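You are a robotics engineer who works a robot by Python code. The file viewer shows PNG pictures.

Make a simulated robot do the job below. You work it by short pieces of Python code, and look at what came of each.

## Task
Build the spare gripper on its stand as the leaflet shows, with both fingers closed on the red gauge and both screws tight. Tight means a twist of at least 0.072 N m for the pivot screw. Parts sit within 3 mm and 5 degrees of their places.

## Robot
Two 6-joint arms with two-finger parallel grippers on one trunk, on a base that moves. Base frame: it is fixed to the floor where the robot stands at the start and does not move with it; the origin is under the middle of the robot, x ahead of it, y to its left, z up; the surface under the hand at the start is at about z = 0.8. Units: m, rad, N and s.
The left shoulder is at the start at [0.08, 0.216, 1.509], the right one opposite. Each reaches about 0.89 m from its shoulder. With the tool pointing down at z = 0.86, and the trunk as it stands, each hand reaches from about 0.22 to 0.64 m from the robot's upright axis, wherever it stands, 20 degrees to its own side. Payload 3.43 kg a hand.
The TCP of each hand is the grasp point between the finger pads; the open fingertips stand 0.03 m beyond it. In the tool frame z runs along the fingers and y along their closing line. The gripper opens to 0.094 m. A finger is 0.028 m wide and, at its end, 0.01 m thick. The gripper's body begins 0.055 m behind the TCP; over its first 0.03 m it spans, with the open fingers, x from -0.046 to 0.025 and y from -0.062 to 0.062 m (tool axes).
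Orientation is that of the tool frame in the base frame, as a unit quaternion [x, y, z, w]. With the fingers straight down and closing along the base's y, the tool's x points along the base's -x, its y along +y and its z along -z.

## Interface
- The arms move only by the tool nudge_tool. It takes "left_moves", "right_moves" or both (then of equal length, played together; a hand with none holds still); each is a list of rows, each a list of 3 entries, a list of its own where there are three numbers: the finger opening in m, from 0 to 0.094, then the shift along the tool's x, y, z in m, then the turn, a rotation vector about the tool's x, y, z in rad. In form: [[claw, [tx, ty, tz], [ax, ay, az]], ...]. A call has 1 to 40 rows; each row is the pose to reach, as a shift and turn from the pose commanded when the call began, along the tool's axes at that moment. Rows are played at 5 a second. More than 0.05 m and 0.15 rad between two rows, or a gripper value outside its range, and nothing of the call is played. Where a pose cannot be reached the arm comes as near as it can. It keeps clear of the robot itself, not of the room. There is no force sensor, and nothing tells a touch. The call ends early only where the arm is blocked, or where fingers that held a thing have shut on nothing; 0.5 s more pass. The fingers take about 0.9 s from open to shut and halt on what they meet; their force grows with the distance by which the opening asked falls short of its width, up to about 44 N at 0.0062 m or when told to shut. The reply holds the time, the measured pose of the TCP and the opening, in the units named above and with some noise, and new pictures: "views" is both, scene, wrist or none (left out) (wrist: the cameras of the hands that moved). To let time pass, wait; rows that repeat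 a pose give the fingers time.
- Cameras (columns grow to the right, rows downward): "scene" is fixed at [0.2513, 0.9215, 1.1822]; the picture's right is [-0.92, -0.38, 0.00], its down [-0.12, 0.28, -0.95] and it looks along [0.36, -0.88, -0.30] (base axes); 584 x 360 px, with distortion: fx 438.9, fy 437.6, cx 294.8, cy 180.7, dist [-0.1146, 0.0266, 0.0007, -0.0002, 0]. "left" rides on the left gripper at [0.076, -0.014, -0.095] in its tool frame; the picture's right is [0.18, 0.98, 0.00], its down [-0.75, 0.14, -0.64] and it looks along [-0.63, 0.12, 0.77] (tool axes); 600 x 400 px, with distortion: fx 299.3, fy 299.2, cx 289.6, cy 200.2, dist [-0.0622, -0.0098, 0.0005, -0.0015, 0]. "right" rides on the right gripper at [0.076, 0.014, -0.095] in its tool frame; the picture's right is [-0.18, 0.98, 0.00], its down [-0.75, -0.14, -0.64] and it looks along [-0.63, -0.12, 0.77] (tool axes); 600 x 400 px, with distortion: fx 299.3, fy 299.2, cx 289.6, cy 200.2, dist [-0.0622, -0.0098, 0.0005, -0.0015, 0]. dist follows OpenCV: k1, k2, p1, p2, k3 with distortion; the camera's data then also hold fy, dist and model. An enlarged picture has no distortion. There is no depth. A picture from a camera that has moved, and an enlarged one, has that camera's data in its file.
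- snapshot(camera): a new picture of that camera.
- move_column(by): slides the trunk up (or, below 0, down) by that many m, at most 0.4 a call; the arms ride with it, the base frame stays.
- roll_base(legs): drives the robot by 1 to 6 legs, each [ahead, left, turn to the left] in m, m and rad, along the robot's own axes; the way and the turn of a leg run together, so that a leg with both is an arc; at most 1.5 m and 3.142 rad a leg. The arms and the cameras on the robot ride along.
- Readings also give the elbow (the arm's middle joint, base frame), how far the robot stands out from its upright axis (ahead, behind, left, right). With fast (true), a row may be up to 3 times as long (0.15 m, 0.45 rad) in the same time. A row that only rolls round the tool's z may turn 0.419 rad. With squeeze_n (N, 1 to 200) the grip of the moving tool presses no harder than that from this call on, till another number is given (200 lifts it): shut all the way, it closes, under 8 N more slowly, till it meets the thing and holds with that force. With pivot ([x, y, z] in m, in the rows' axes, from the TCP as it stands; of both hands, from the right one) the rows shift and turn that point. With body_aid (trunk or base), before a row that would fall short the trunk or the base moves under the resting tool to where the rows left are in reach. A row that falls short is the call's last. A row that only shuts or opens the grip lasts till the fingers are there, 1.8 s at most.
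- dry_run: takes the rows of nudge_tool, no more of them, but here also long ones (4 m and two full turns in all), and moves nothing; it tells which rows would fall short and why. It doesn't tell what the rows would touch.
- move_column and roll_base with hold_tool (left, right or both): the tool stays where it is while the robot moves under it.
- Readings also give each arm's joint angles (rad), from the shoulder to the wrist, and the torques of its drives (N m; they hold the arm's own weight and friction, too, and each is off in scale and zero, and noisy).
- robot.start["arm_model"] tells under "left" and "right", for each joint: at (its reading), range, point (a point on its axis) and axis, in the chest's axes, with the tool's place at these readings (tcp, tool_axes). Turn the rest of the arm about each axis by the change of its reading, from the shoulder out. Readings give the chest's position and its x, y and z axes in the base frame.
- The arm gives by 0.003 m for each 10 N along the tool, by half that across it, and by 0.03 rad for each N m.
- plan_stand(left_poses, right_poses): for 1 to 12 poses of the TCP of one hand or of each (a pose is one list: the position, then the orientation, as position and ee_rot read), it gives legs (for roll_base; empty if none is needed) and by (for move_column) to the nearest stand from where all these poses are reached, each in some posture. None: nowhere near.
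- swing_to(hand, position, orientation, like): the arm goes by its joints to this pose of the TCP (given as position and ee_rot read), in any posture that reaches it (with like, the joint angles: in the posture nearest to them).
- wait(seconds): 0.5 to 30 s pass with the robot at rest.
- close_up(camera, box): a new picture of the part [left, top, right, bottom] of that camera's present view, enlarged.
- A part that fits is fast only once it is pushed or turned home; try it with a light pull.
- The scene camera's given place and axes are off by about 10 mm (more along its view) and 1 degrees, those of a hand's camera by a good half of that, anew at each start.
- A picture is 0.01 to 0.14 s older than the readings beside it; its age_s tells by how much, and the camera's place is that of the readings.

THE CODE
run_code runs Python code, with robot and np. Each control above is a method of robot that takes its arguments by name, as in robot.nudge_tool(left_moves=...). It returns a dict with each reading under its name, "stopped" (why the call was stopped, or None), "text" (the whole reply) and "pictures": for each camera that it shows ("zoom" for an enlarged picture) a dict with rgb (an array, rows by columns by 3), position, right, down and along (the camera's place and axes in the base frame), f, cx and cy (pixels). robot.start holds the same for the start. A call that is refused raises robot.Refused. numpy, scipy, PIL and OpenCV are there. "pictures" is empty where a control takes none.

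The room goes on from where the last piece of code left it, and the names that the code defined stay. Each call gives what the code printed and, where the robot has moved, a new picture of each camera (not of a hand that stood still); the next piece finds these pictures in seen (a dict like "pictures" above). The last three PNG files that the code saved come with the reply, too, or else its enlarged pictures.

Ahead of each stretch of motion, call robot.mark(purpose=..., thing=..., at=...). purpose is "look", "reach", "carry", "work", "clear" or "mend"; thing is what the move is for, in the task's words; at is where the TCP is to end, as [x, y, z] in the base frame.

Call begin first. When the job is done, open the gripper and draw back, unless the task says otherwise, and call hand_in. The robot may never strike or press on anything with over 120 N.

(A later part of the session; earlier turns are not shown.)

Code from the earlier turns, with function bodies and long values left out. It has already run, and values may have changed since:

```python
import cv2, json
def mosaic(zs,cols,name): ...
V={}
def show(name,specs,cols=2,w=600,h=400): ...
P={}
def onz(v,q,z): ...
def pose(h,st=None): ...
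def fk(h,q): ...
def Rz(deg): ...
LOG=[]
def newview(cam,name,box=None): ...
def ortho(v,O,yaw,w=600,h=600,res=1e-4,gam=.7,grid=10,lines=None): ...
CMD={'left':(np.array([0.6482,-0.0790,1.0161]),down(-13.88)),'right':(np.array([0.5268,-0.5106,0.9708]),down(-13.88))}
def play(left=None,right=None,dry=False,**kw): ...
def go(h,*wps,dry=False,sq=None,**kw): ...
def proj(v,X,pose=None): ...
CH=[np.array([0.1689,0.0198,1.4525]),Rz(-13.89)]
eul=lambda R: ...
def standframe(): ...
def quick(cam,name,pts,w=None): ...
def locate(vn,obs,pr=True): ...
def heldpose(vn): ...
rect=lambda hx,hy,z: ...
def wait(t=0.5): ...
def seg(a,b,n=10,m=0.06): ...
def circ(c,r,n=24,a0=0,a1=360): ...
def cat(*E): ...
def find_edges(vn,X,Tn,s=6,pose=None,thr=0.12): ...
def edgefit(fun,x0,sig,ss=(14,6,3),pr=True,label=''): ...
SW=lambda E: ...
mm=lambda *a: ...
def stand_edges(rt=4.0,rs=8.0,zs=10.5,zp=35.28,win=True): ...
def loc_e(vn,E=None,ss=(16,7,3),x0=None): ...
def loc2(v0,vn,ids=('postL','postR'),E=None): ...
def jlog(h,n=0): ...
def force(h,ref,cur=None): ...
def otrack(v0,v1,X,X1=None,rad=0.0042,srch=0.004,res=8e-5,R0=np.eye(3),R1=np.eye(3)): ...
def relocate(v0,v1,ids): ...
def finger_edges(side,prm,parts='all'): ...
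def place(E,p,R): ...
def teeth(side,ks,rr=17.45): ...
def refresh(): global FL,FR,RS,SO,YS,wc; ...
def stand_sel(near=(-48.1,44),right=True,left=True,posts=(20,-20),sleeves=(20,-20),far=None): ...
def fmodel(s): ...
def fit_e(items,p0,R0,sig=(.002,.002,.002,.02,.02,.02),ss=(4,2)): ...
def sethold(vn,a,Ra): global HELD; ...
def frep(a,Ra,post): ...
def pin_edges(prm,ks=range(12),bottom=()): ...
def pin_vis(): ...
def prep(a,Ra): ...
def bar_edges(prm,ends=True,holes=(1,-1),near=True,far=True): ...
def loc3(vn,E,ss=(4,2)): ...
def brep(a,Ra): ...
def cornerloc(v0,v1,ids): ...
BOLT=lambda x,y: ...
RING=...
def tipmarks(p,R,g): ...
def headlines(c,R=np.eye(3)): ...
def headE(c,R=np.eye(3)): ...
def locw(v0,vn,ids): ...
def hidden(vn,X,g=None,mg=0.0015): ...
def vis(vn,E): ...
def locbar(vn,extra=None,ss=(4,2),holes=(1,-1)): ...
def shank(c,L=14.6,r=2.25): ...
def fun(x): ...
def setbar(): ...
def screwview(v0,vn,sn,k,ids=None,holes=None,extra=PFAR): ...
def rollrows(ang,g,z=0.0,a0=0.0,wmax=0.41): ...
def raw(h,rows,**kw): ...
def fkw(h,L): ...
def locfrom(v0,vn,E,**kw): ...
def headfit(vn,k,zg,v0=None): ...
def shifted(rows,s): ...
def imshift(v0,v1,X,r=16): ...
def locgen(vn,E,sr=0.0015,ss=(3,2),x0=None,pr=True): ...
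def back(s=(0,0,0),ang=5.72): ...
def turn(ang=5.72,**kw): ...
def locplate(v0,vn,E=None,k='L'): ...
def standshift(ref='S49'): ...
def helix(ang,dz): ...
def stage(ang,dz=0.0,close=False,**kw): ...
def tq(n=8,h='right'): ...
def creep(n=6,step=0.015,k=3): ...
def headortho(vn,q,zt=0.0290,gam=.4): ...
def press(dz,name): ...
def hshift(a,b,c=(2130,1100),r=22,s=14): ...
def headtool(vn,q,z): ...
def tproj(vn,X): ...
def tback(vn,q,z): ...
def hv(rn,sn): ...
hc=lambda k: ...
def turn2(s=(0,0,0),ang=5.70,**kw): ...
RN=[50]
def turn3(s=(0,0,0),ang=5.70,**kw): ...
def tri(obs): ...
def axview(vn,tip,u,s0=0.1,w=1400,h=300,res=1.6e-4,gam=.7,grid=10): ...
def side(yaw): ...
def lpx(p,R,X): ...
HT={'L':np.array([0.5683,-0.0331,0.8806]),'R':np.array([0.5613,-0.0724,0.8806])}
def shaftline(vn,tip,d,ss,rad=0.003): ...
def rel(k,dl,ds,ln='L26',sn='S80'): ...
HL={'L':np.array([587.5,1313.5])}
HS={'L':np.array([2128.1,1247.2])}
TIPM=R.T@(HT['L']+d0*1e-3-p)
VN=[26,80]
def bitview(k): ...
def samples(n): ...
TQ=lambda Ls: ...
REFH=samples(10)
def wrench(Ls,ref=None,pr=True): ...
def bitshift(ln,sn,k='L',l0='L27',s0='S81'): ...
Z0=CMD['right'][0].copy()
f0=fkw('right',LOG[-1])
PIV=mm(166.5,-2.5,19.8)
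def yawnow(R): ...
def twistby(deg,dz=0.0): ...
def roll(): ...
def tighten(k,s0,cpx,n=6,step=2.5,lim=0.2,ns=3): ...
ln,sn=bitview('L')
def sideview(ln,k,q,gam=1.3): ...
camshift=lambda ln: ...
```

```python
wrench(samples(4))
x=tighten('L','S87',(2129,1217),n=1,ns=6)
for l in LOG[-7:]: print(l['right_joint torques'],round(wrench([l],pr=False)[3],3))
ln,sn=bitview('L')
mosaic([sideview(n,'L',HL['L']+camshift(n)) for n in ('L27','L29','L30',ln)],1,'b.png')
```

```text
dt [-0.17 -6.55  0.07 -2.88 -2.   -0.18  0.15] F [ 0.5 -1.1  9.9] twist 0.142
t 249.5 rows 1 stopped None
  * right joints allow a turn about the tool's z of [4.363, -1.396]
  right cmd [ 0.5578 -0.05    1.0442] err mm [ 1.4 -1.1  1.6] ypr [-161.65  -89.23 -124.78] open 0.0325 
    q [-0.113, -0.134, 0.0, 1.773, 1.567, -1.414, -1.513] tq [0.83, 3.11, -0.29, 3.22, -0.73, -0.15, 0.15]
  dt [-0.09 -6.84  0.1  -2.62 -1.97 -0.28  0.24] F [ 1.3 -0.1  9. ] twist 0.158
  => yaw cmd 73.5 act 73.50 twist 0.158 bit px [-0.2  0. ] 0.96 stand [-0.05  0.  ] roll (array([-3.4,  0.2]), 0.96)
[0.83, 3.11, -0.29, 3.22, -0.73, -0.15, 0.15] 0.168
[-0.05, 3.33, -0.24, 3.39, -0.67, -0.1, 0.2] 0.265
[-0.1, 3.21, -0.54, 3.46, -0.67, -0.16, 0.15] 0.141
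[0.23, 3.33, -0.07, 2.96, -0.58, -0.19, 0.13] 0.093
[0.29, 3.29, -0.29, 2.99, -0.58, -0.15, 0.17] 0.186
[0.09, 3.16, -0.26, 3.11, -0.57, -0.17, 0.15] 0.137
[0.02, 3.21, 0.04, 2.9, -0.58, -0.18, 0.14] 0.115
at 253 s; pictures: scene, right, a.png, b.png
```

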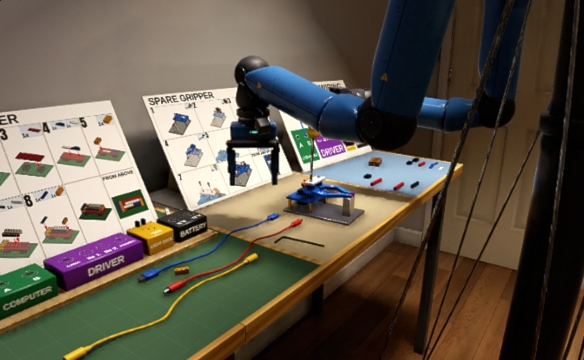

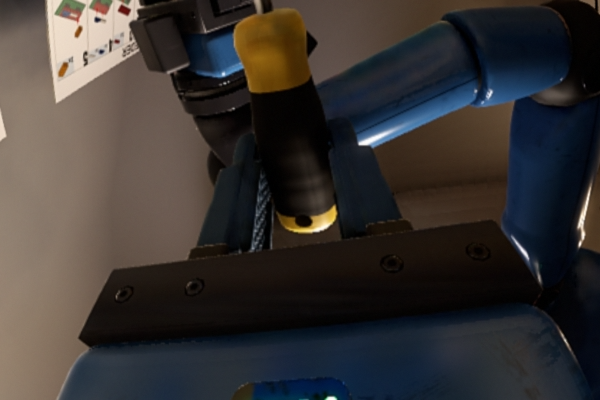

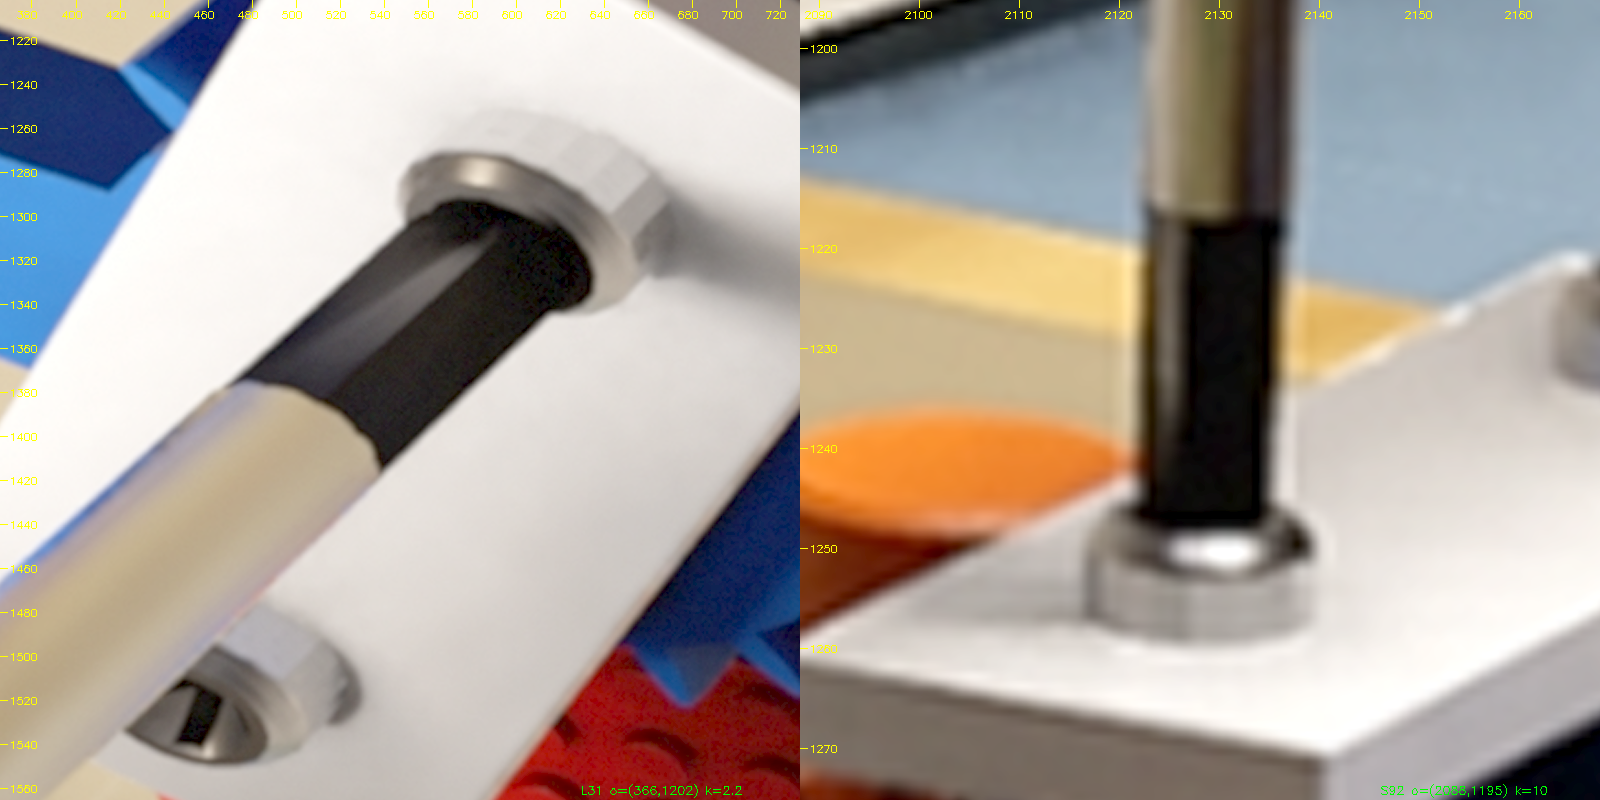

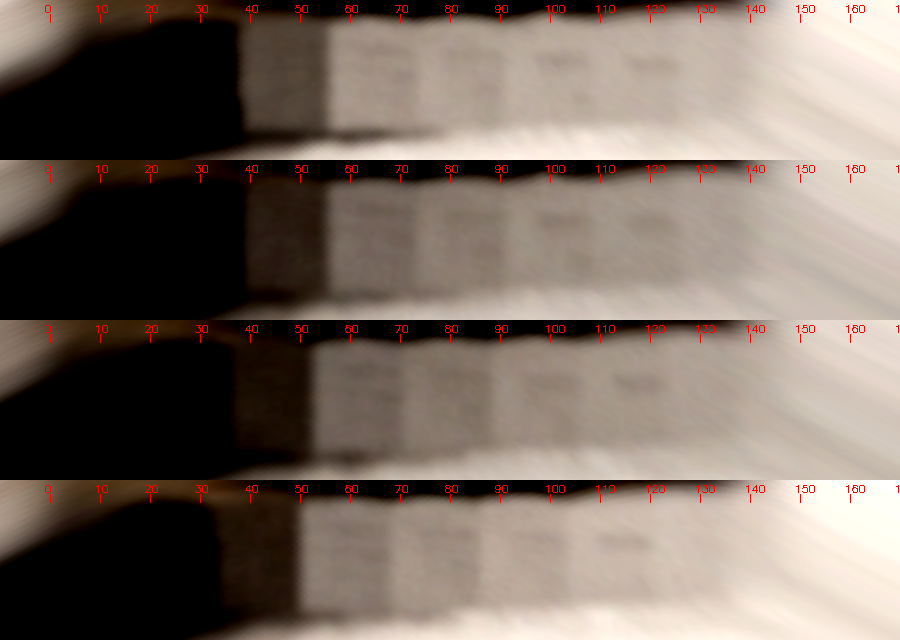

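```python
x=tighten('L','S87',(2129,1217),n=1,step=10,ns=7)
for l in LOG[-8:]: print(l['right_joint torques'],round(wrench([l],pr=False)[3],3))
ln0=ln; ln,sn=bitview('L')
mosaic([sideview(n,'L',HL['L']+camshift(n)) for n in ('L27',ln0,ln)],1,'b.png')
```

```text
t 253.4 rows 2 stopped None
  * right joints allow a turn about the tool's z of [4.538, -1.396]
  right cmd [ 0.5548 -0.0483  1.0442] err mm [ 0.9 -1.3  1.7] ypr [-159.26  -89.17 -136.64] open 0.0325 
    q [-0.147, -0.232, 0.0, 1.861, 1.564, -1.213, -1.525] tq [-0.11, 1.4, -0.43, 2.89, -0.68, 0.02, 0.16]
  dt [-0.46 -8.87  0.13 -2.76 -1.76 -0.38  0.38] F [2.9 0.7 7.9] twist 0.231
  => yaw cmd 63.5 act 63.58 twist 0.231 bit px [-0.4 -0.2] 0.89 stand [-0.04  0.02] roll (array([-3.8,  0.2]), 0.94)
[-0.11, 1.4, -0.43, 2.89, -0.68, 0.02, 0.16] 0.339
[-0.5, 1.27, -0.15, 3.06, -0.46, -0.15, 0.32] 0.364
[-0.22, 0.87, -0.1, 3.35, -0.45, -0.26, 0.35] 0.299
[-0.29, 1.02, -0.19, 3.08, -0.5, -0.31, 0.37] 0.273
[-0.16, 1.44, -0.28, 3.2, -0.29, -0.32, 0.27] 0.132
[-0.07, 1.01, -0.25, 2.82, -0.28, -0.36, 0.31] 0.156
[-0.02, 1.14, 0.13, 2.69, -0.38, -0.34, 0.32] 0.187
[-0.13, 1.48, -0.36, 2.97, -0.3, -0.37, 0.29] 0.11
at 257 s; pictures: scene, right, a.png, b.png
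```

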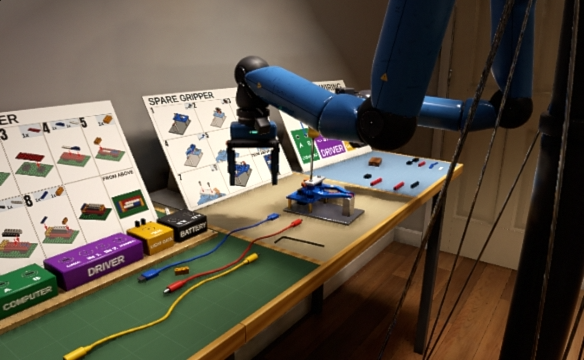

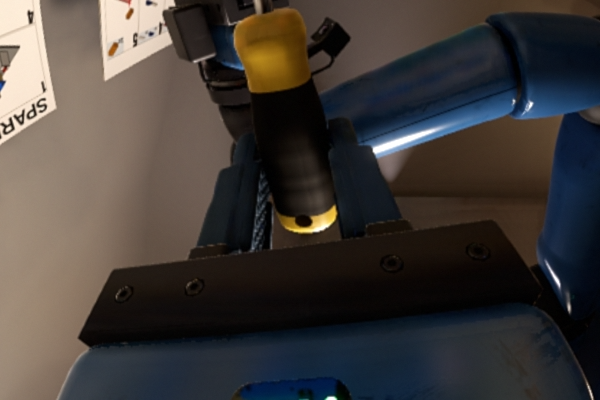

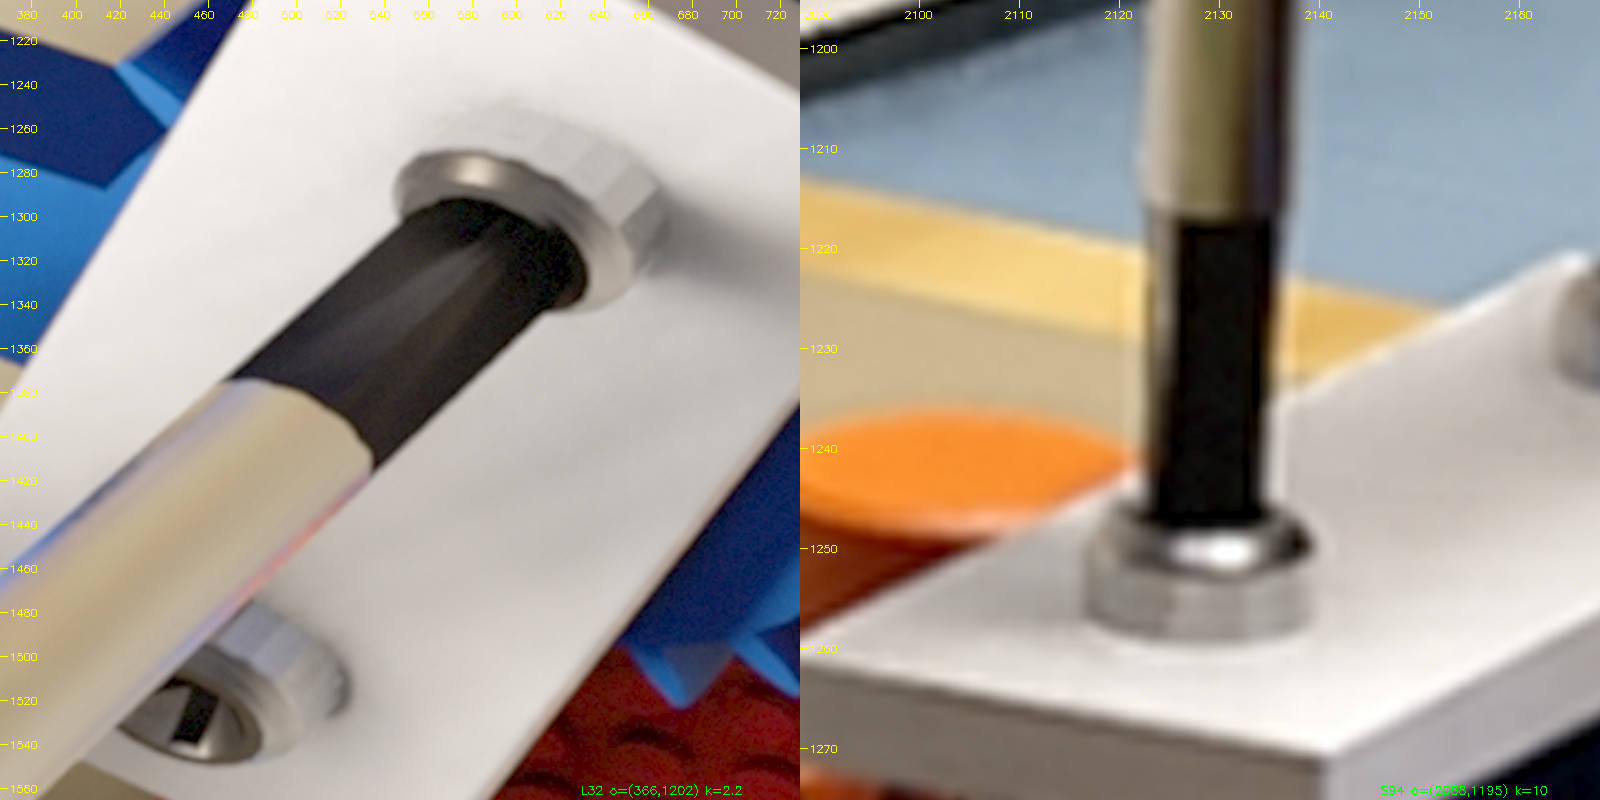

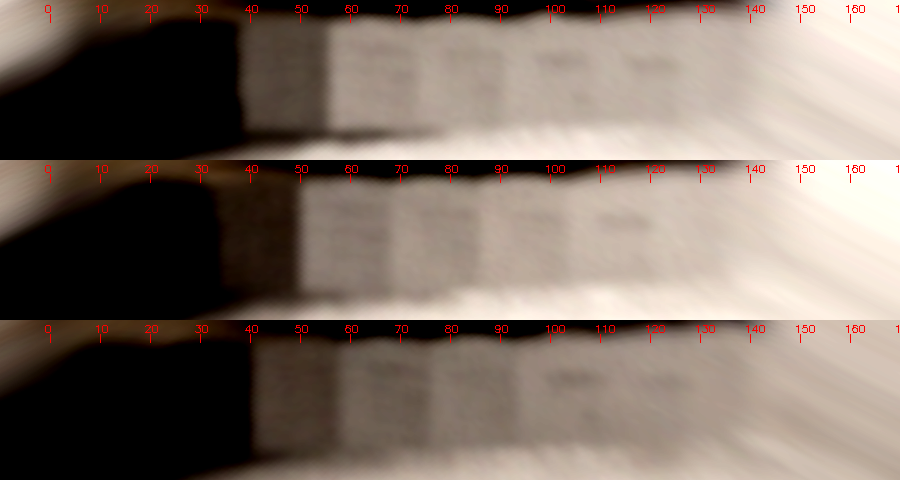

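```python
LD=LOG[-4:]
r=twistby(-4); U=[LOG[-1]]+samples(9)
for l in U: print(l['right_joint torques'],round(wrench([l],pr=False)[3],3))
print('loaded minus unloaded'); wrench(LD,U[4:])
def headortho2(vn,q,z,gam=.6):
    c=onz(vn,np.array(q,float),z)
    t=np.linspace(0,2*np.pi,50); L=[c+r*np.c_[np.cos(t),np.sin(t),0*t] for r in RING]
    for a in range(0,360,10):
        u=np.array([np.cos(np.radians(a)),np.sin(np.radians(a)),0]); L.append([c+u*0.0037,c+u*(0.0046 if a%30==0 else 0.0041)])
    return ortho(vn,c,0,500,500,2e-5,gam,1,L)
cL=onz('L27',HL['L'],HT['L'][2]); qR=proj('L27',cL+Rz(-9.5)@mm(0,-40,0)); print(qR)
mosaic([headortho2('L27',HL['L'],HT['L'][2]),headortho2('L27',qR,HT['L'][2]),headortho2('L32',qR+camshift('L32'),HT['L'][2])],3,'a.png')
```

```text
t 257.5 rows 1 stopped None
  * right joints allow a turn about the tool's z of [4.363, -1.396]
  right cmd [ 0.556  -0.049   1.0442] err mm [ 1.2 -1.4  3. ] ypr [-154.61  -89.43 -138.35] open 0.0325 
    q [-0.133, -0.202, 0.0, 1.838, 1.562, -1.281, -1.515] tq [-0.01, 2.92, 0.16, 3.89, 0.04, -0.03, -0.01]
[-0.01, 2.92, 0.16, 3.89, 0.04, -0.03, -0.01] 0.061
[0.39, 2.67, -0.12, 4.17, 0.01, -0.33, 0.14] -0.043
[0.32, 3.15, -0.24, 4.4, -0.08, -0.27, 0.23] 0.119
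[0.35, 3.12, -0.6, 4.12, -0.07, -0.24, 0.15] 0.05
[0.22, 2.97, -0.22, 4.2, 0.02, -0.27, 0.18] 0.059
[0.05, 2.92, -0.31, 4.36, -0.01, -0.24, 0.17] 0.072
[0.36, 3.11, -0.31, 4.28, -0.01, -0.28, 0.2] 0.073
[0.26, 2.79, -0.33, 4.03, 0.02, -0.25, 0.12] 0.006
[0.12, 2.91, 0.12, 3.96, -0.01, -0.28, 0.17] 0.037
[0.08, 3.22, -0.47, 4.25, 0.0, -0.26, 0.12] -0.016
loaded minus unloaded
  dt [-0.28 -1.72  0.06 -1.26 -0.31 -0.08  0.14] F [ 0.2 -1.4  2.7] twist 0.123
[ 436.9933 1522.6257]
at 262 s; pictures: scene, a.png
```

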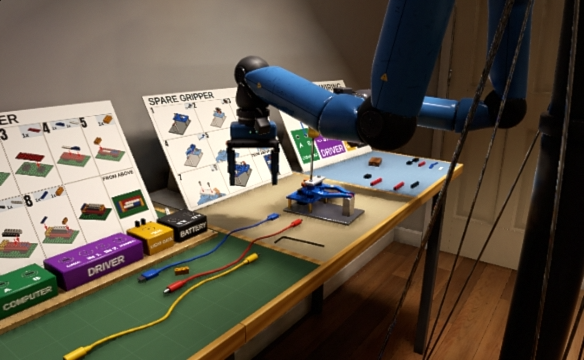

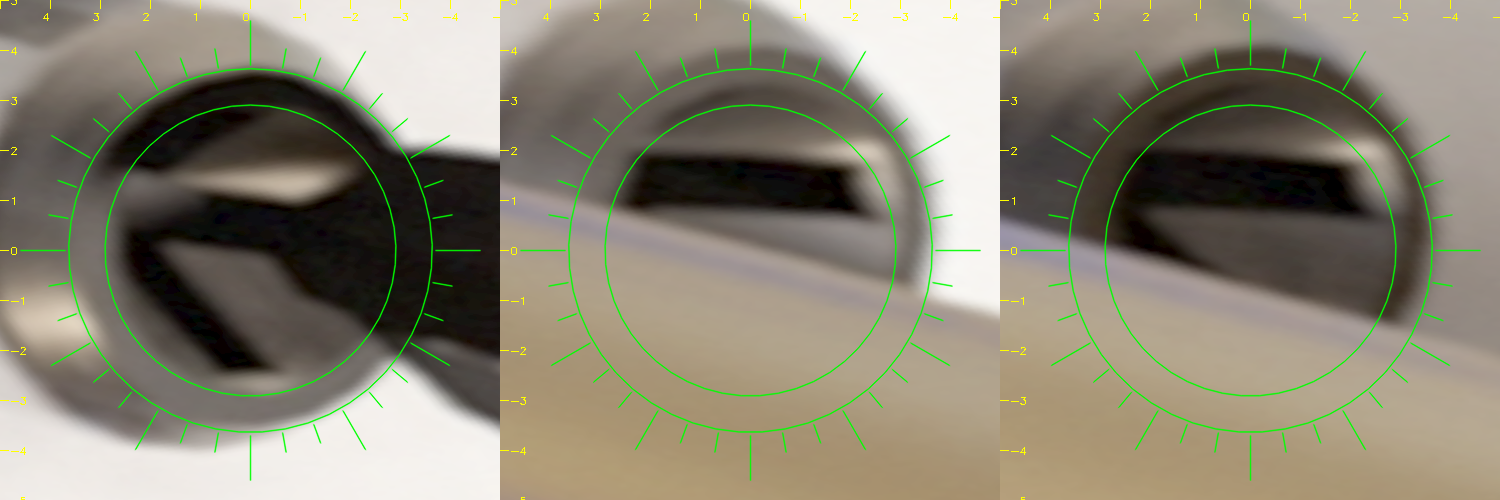

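```python
PIV=mm(166.5,-2.5,17.0)
def tighten(k,s0,cpx,steps,lim=0.27,ns=6):
    r0=roll()[0][0]
    for step in steps:
        r=twistby(step); Ls=[LOG[-1]]+samples(ns); tw=[round(float(wrench([l],pr=False)[3]),2) for l in Ls]; x=wrench(Ls[2:])
        VN[1]+=1; sn='S%d'%VN[1]; quick('scene',sn,[HT[k]+mm(-10,0,10),P['base_nl']])
        b,m=hshift(s0,sn,cpx,7,10); st,m2=imshift('S82',sn,P['base_nl']); ro=roll(); s0=sn
        print('  => yaw cmd %.1f act %.2f twist %.3f'%(yawnow(CMD['right'][1]),yawnow(pose('right')[1]),x[3]),tw,'bit px',b,m,'stand',st,'roll',ro)
        if x[3]>lim or b[1]<-1.2 or np.linalg.norm(st)>1.5 or r['stopped'] or ro[0][0]-r0<-4: break
    return x
x=tighten('L','S94',(2129,1217),[9,5,5,5])
ln0=ln; ln,sn=bitview('L')
mosaic([sideview(n,'L',HL['L']+camshift(n)) for n in ('L27',ln0,ln)],1,'b.png')
```

```text
t 263.0 rows 2 stopped None
  * right joints allow a turn about the tool's z of [4.538, -1.396]
  right cmd [ 0.5538 -0.0475  1.0442] err mm [ 1.5 -0.9  2.8] ypr [-160.03  -89.51 -141.11] open 0.0325 
    q [-0.18, -0.281, 0.0, 1.902, 1.553, -1.089, -1.524] tq [0.93, 1.08, -0.38, 3.28, -0.55, 0.23, -0.09]
  dt [ 0.06 -8.34  0.15 -2.17 -1.67  0.06  0.08] F [2.5 2.8 6.1] twist 0.286
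  => yaw cmd 58.5 act 58.61 twist 0.286 [0.24, 0.29, 0.35, 0.31, 0.25, 0.25, 0.27] bit px [-0.6  0. ] 0.99 stand [-0.04  0.01] roll (array([-3.4,  0.4]), 0.93)
at 266 s; pictures: scene, right, a.png, b.png
```

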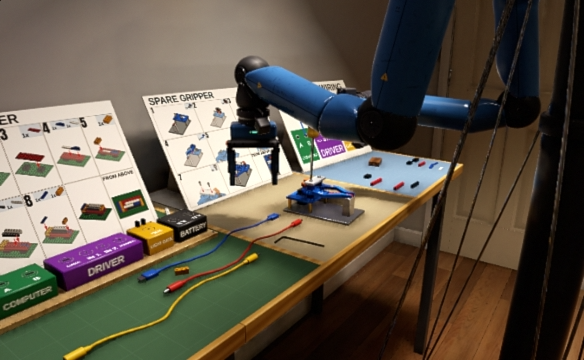

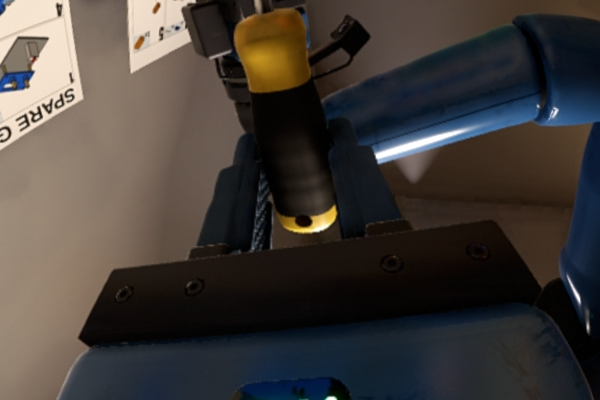

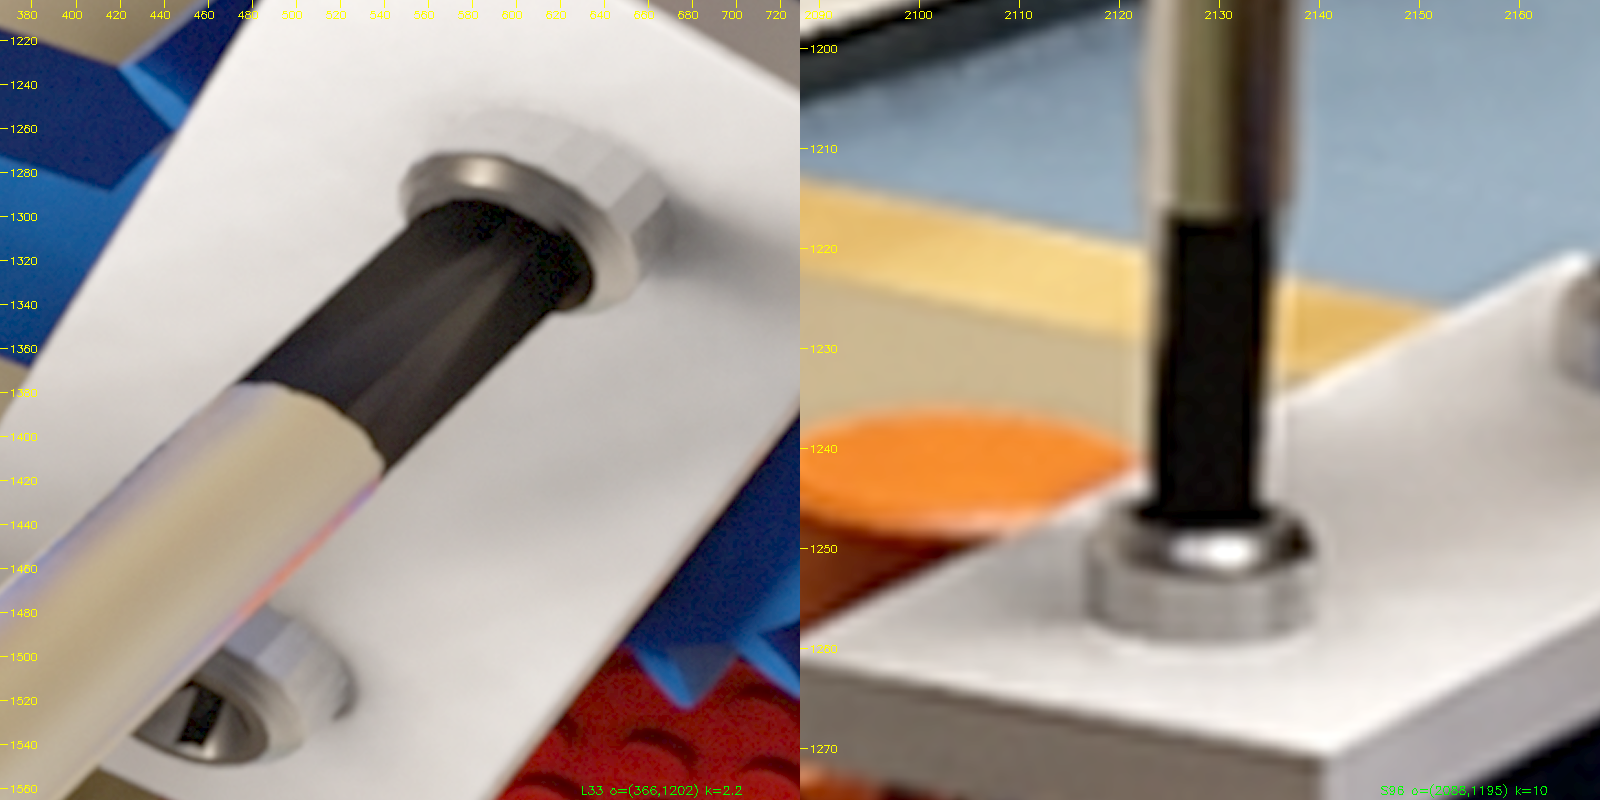

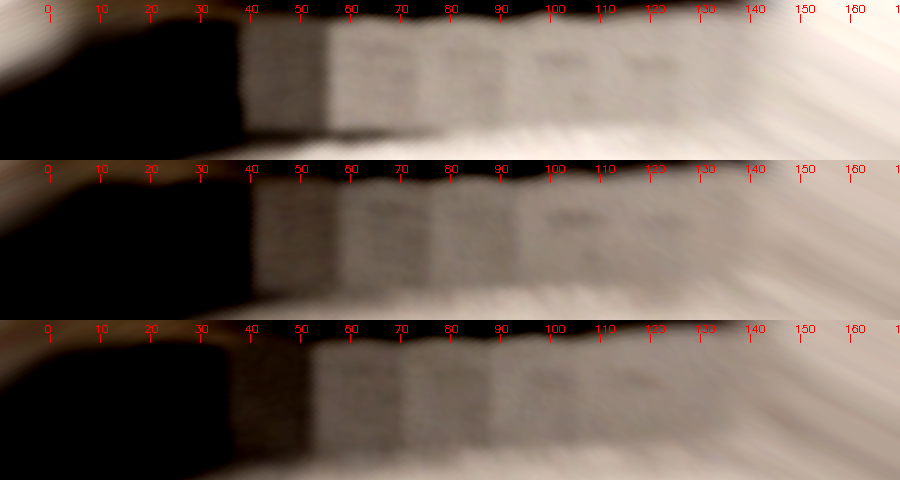

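```python
PIV=mm(166.5,-2.5,18.3)
cL_=Z0+mm(-0.3,0,0)+side(91)@PIV; cR_=cL_+mm(-6.2,-39.5,0.1)
at=lambda c,y:(c-side(y)@PIV,side(y),0.0)
p,R=CMD['right']; c0=p+R@PIV; y0=yawnow(R)
robot.mark(purpose='reach',thing='second screw',at=[float(x) for x in at(cR_-mm(0,0,4),99)[0]])
rows=[at(c0+mm(0,0,5),y0+3),at(c0+mm(0,0,13),y0+4),at(c0+mm(0,0,18),y0+7)]
for t in (0.16,0.35,0.55,0.75,0.92): rows.append(at((1-t)*(c0+mm(0,0,18))+t*(cR_+mm(0,0,10)),y0+7+t*(99-y0-7)))
rows+=[at(cR_+mm(0,0,6),99),at(cR_+mm(0,0,1.5),99)]
r=play(right=rows)
r=wait()
ln,sn=bitview('R'); print(ln,sn)
q=proj(ln,HT['R'])
show('a',[(ln,440,1545,4,dict(gam=.5,step=20)),(sn,2175,1215,12,dict(gam=.7,step=10))],2,700,700)
```

```text
t 268.4 rows 10 stopped None
  * right joints allow a turn about the tool's z of [4.363, -1.396]
code140:9: UserWarning: Gimbal lock detected. Setting third angle to zero since it is not possible to uniquely determine all angles.
  r=play(right=rows)
  right cmd [ 0.5601 -0.0911  1.0533] err mm [ 1.1 -0.5 -0.2] ypr [ 98.6 -90.    0. ] open 0.0323 
    q [-0.026, 0.136, 0.0, 1.499, 1.595, -1.937, -1.503] tq [0.33, 11.66, -0.12, 5.2, 1.17, 0.2, -0.1]
L34 S97
at 269 s; pictures: scene, right, a.png
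```

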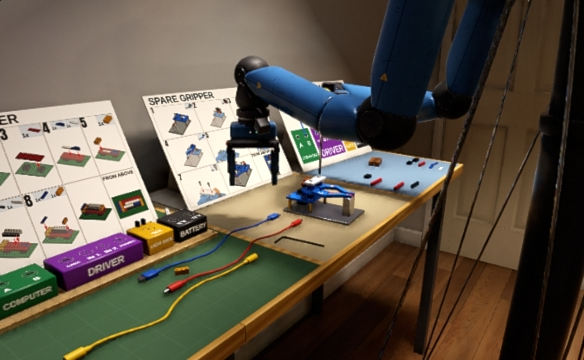

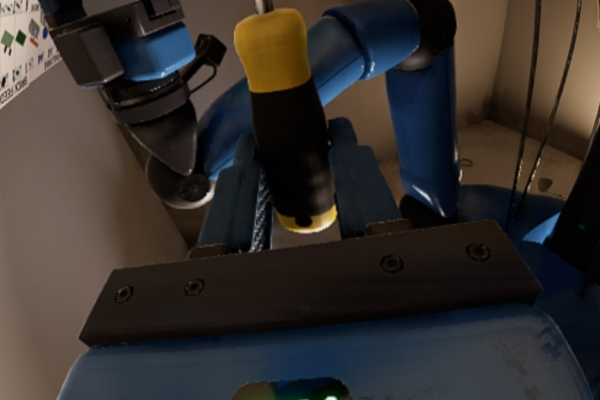

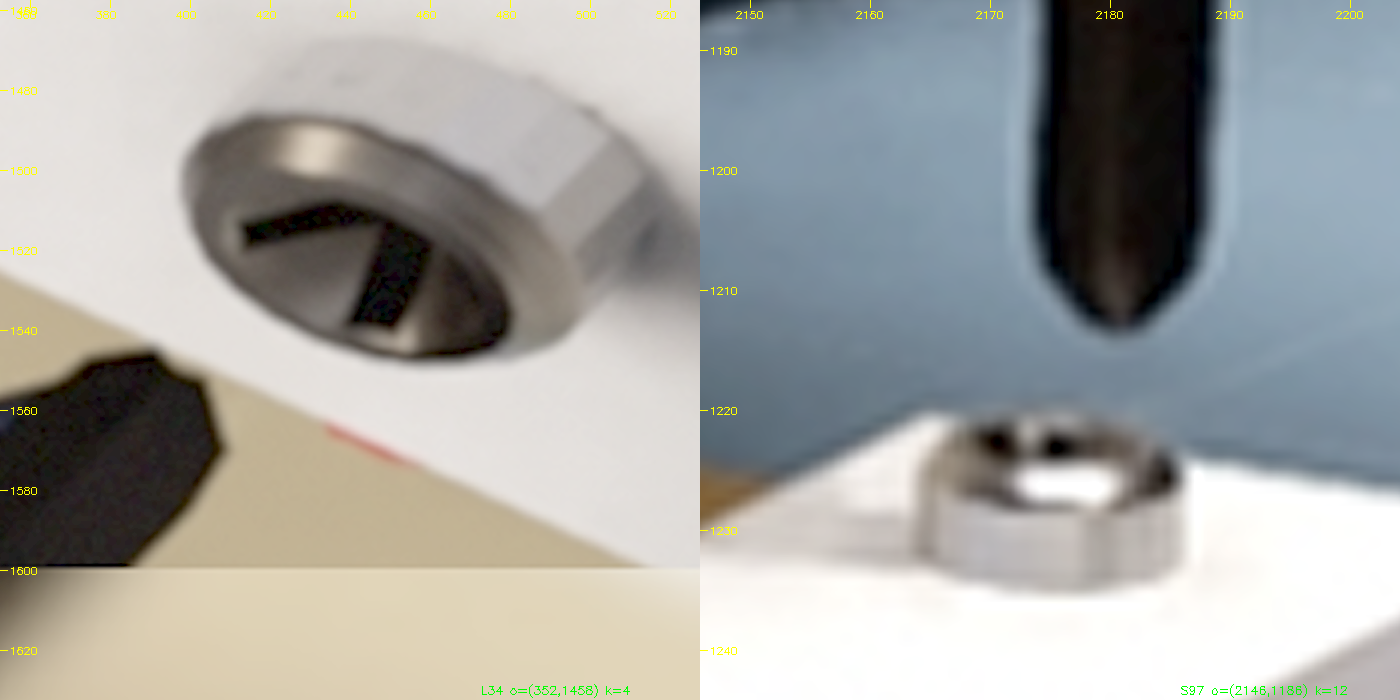

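```python
HL['R']=np.array([441.5,1522.5])-camshift('L34'); HS['R']=np.array([2175.3,1223.8]); print(camshift('L34'))
d0=rel('R',np.array([385,1550])-[441.5,1522.5],np.array([2180.7,1213.6])-HS['R'])
r=go('right',(CMD['right'][0]+(-d0+[0,0,1.2])*1e-3,None,0.0),n=2)
REFH=samples(8); print(TQ(REFH).mean(0).round(3),TQ(REFH).std(0).round(3))
ln,sn=bitview('R'); print(ln,sn)
show('a',[(ln,440,1535,4,dict(gam=.5,step=20)),(sn,2175,1205,12,dict(gam=.7,step=10))],2,700,700)
mosaic([headortho2('L34',HL['L']+camshift('L34'),HT['L'][2]),headortho2('L34',[441.5,1522.5],HT['L'][2])],2,'b.png')
```

```text
[-1.8 -1. ]
tip-head mm [-2.02 -0.69  4.5 ] res [ 0.8 -0.7  0.8 -1.1]
t 269.7 rows 2 stopped None
  * right joints allow a turn about the tool's z of [4.538, -1.396]
  right cmd [ 0.5621 -0.0905  1.05  ] err mm [ 0.3 -0.5 -0.1] ypr [-175.53  -89.89  -85.53] open 0.0323 
    q [-0.03, 0.14, 0.0, 1.482, 1.59, -1.934, -1.518] tq [0.87, 11.62, -0.41, 5.44, 1.2, 0.02, -0.09]
[ 0.182 11.353 -0.204  5.501  1.275  0.092 -0.079] [0.12  0.206 0.176 0.1   0.024 0.015 0.027]
L35 S98
at 274 s; pictures: scene, right, a.png, b.png
```

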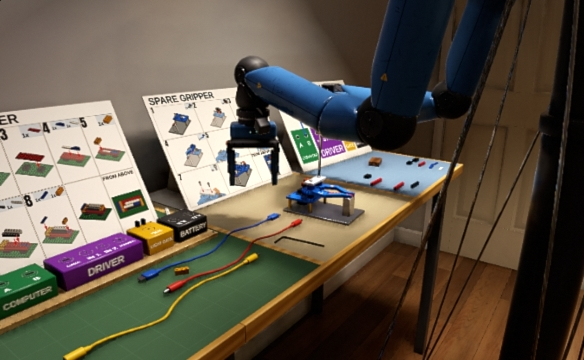

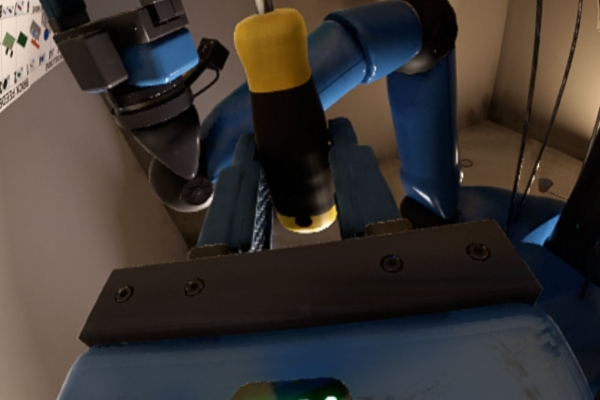

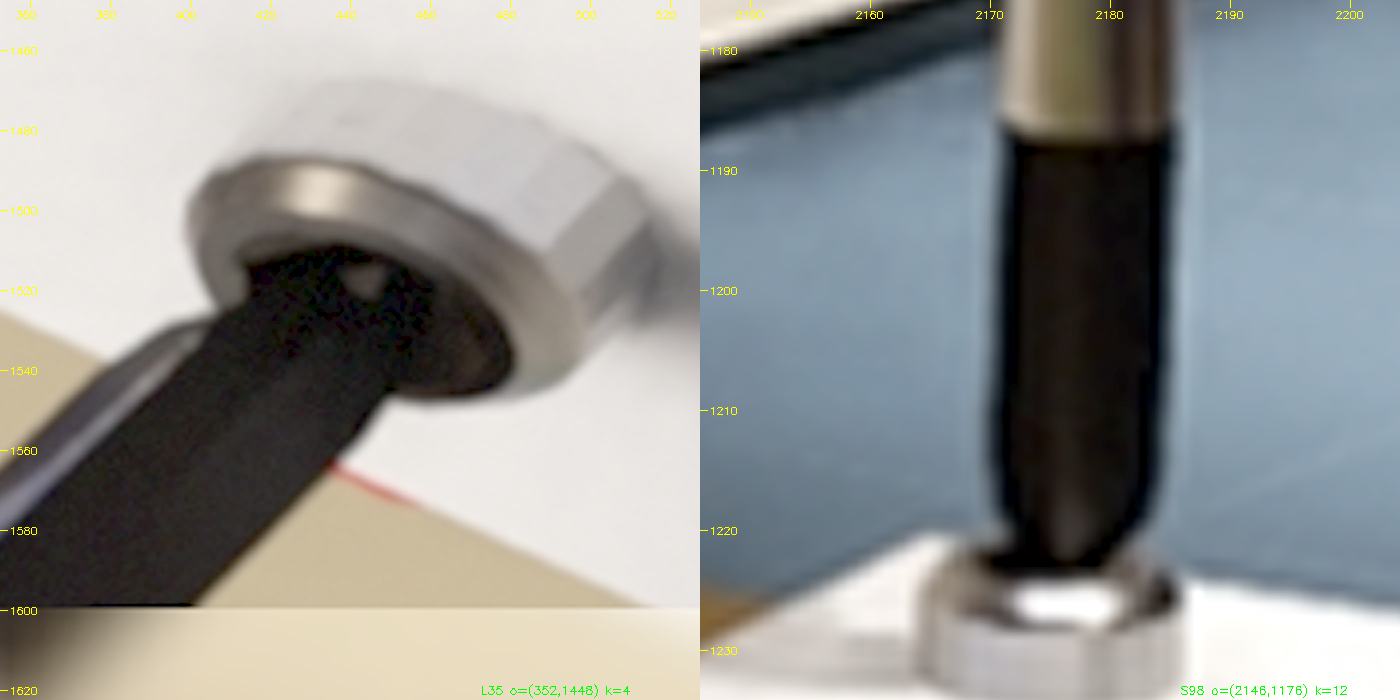

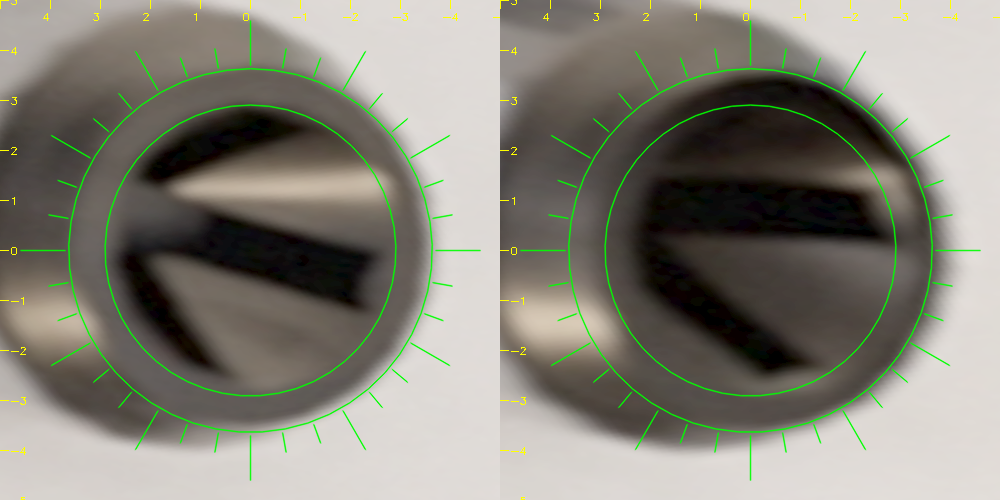

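```python
Z1=CMD['right'][0].copy(); f0=fkw('right',LOG[-1])
robot.mark(purpose='work',thing='second screw',at=[float(x) for x in Z1-mm(0,0,3)])
r=go('right',(Z1+mm(0.5,0,-7.0),None,0.0),n=3)
wrench([LOG[-1]]+samples(3)); ln,sn=bitview('R'); print(ln,sn,hshift('S98',sn,(2178,1187),7,12),(fkw('right',LOG[-1])-f0)*1e3)
show('a',[(ln,440,1535,4,dict(gam=.5,step=20)),(sn,2175,1210,12,dict(gam=.7,step=10))],2,700,700)
```

```text
t 274.5 rows 3 stopped None
  * right joints allow a turn about the tool's z of [4.538, -1.396]
  right cmd [ 0.5626 -0.0905  1.043 ] err mm [ 0.  -0.8  2.4] ypr [-130.7   -89.51 -130.7 ] open 0.0323 
    q [-0.03, 0.145, 0.0, 1.463, 1.588, -1.936, -1.534] tq [0.34, 8.28, -0.34, 2.87, -0.82, 0.03, -0.11]
  dt [-0.17 -3.15 -0.01 -2.43 -2.16 -0.03 -0.07] F [-0.6 -0.3 10.6] twist -0.084
L36 S99 (array([-1.8,  6.4]), 0.95) [ 1.015  -0.3685 -3.0216]
at 276 s; pictures: scene, right, a.png
```

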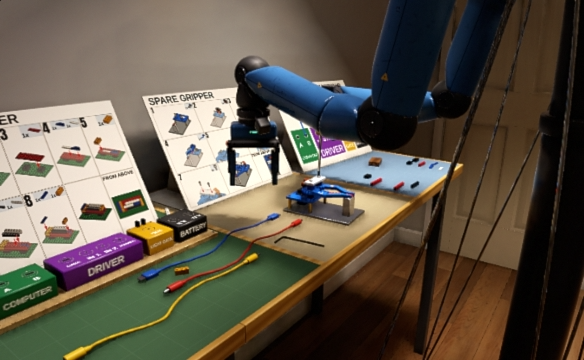

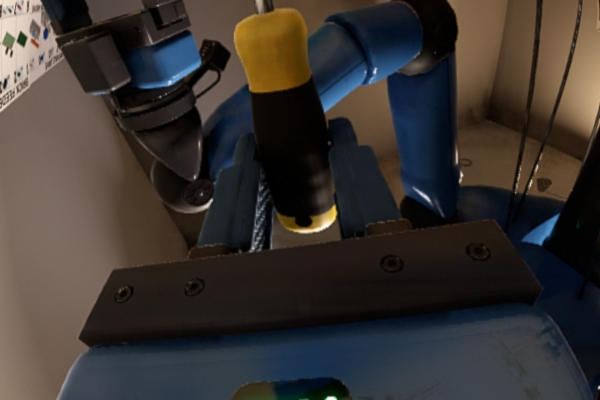

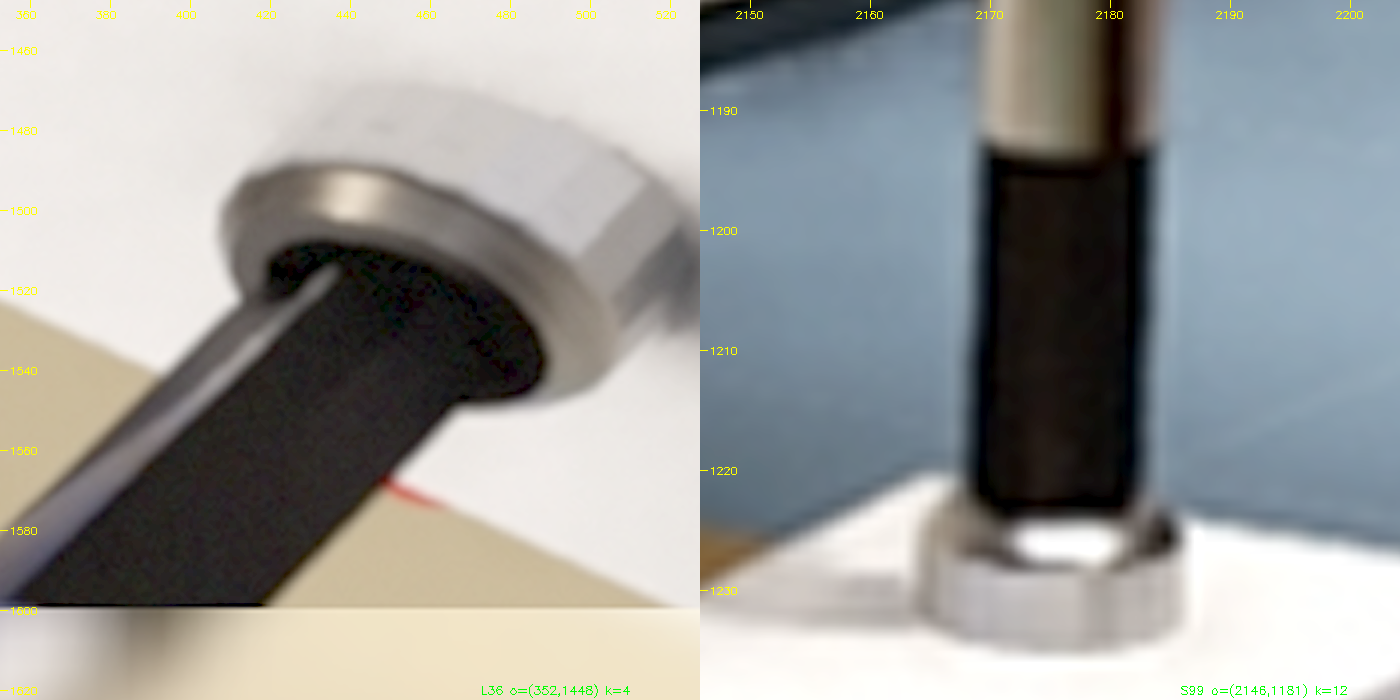

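```python
PIV=mm(166.5,-2.0,17.8)
x=tighten('R','S99',(2176,1194),[10,10,10],lim=0.25,ns=7)
ln0=ln; ln,sn=bitview('R')
mosaic([sideview(n,'R',HL['R']+camshift(n)) for n in ('L35',ln0,ln)],1,'b.png')
```

```text
t 276.9 rows 2 stopped None
  * right joints allow a turn about the tool's z of [4.538, -1.396]
  right cmd [ 0.5595 -0.0903  1.043 ] err mm [ 0.8 -1.8  2.9] ypr [-113.57  -89.56 -157.17] open 0.0323 
    q [-0.002, 0.047, 0.0, 1.581, 1.59, -1.799, -1.511] tq [-0.12, 6.47, -0.51, 3.21, -0.98, 0.37, -0.23]
  dt [-0.21 -4.68 -0.08 -2.45 -2.01  0.15 -0.14] F [-1.  -2.  10.9] twist 0.071
  => yaw cmd 89.0 act 89.14 twist 0.071 [0.19, 0.22, 0.12, 0.06, 0.13, 0.03, 0.02, 0.07] bit px [-0.2  0. ] 0.98 stand [-0.05  0.01] roll (array([-4. , -0.6]), 0.98)
t 281.3 rows 2 stopped None
  * right joints allow a turn about the tool's z of [4.363, -1.396]
  right cmd [ 0.5564 -0.0897  1.043 ] err mm [ 1.4 -1.4  2.7] ypr [-122.08  -89.74 -158.95] open 0.0323 
    q [0.012, -0.061, 0.0, 1.702, 1.58, -1.635, -1.501] tq [0.31, 3.53, -0.43, 2.33, -1.21, 0.16, -0.09]
  dt [-0.2  -7.2  -0.13 -3.38 -2.49 -0.02 -0.03] F [-0.8 -2.7 13.2] twist 0.099
  => yaw cmd 79.0 act 79.04 twist 0.099 [0.24, 0.28, 0.1, 0.18, 0.08, 0.07, 0.1, 0.08] bit px [-0.2 -0.2] 0.95 stand [-0.08  0.02] roll (array([-4.6, -0.4]), 0.96)
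t 285.7 rows 2 stopped None
  * right joints allow a turn about the tool's z of [4.363, -1.396]
  right cmd [ 0.5535 -0.0885  1.043 ] err mm [ 0.6 -0.1  3.5] ypr [-145.25  -89.84 -145.25] open 0.0323 
    q [0.007, -0.166, 0.0, 1.808, 1.566, -1.463, -1.503] tq [0.3, 2.54, -0.3, 2.49, -1.36, 0.31, -0.07]
  dt [-0.14 -8.74 -0.03 -3.27 -2.38  0.06 -0.04] F [-1.2 -2.4 12.8] twist 0.190
  => yaw cmd 69.0 act 69.38 twist 0.190 [0.42, 0.34, 0.18, 0.15, 0.21, 0.18, 0.23, 0.18] bit px [-0.2  0. ] 0.93 stand [-0.1   0.02] roll (array([-5. , -0.4]), 0.94)
at 289 s; pictures: scene, right, a.png, b.png
```

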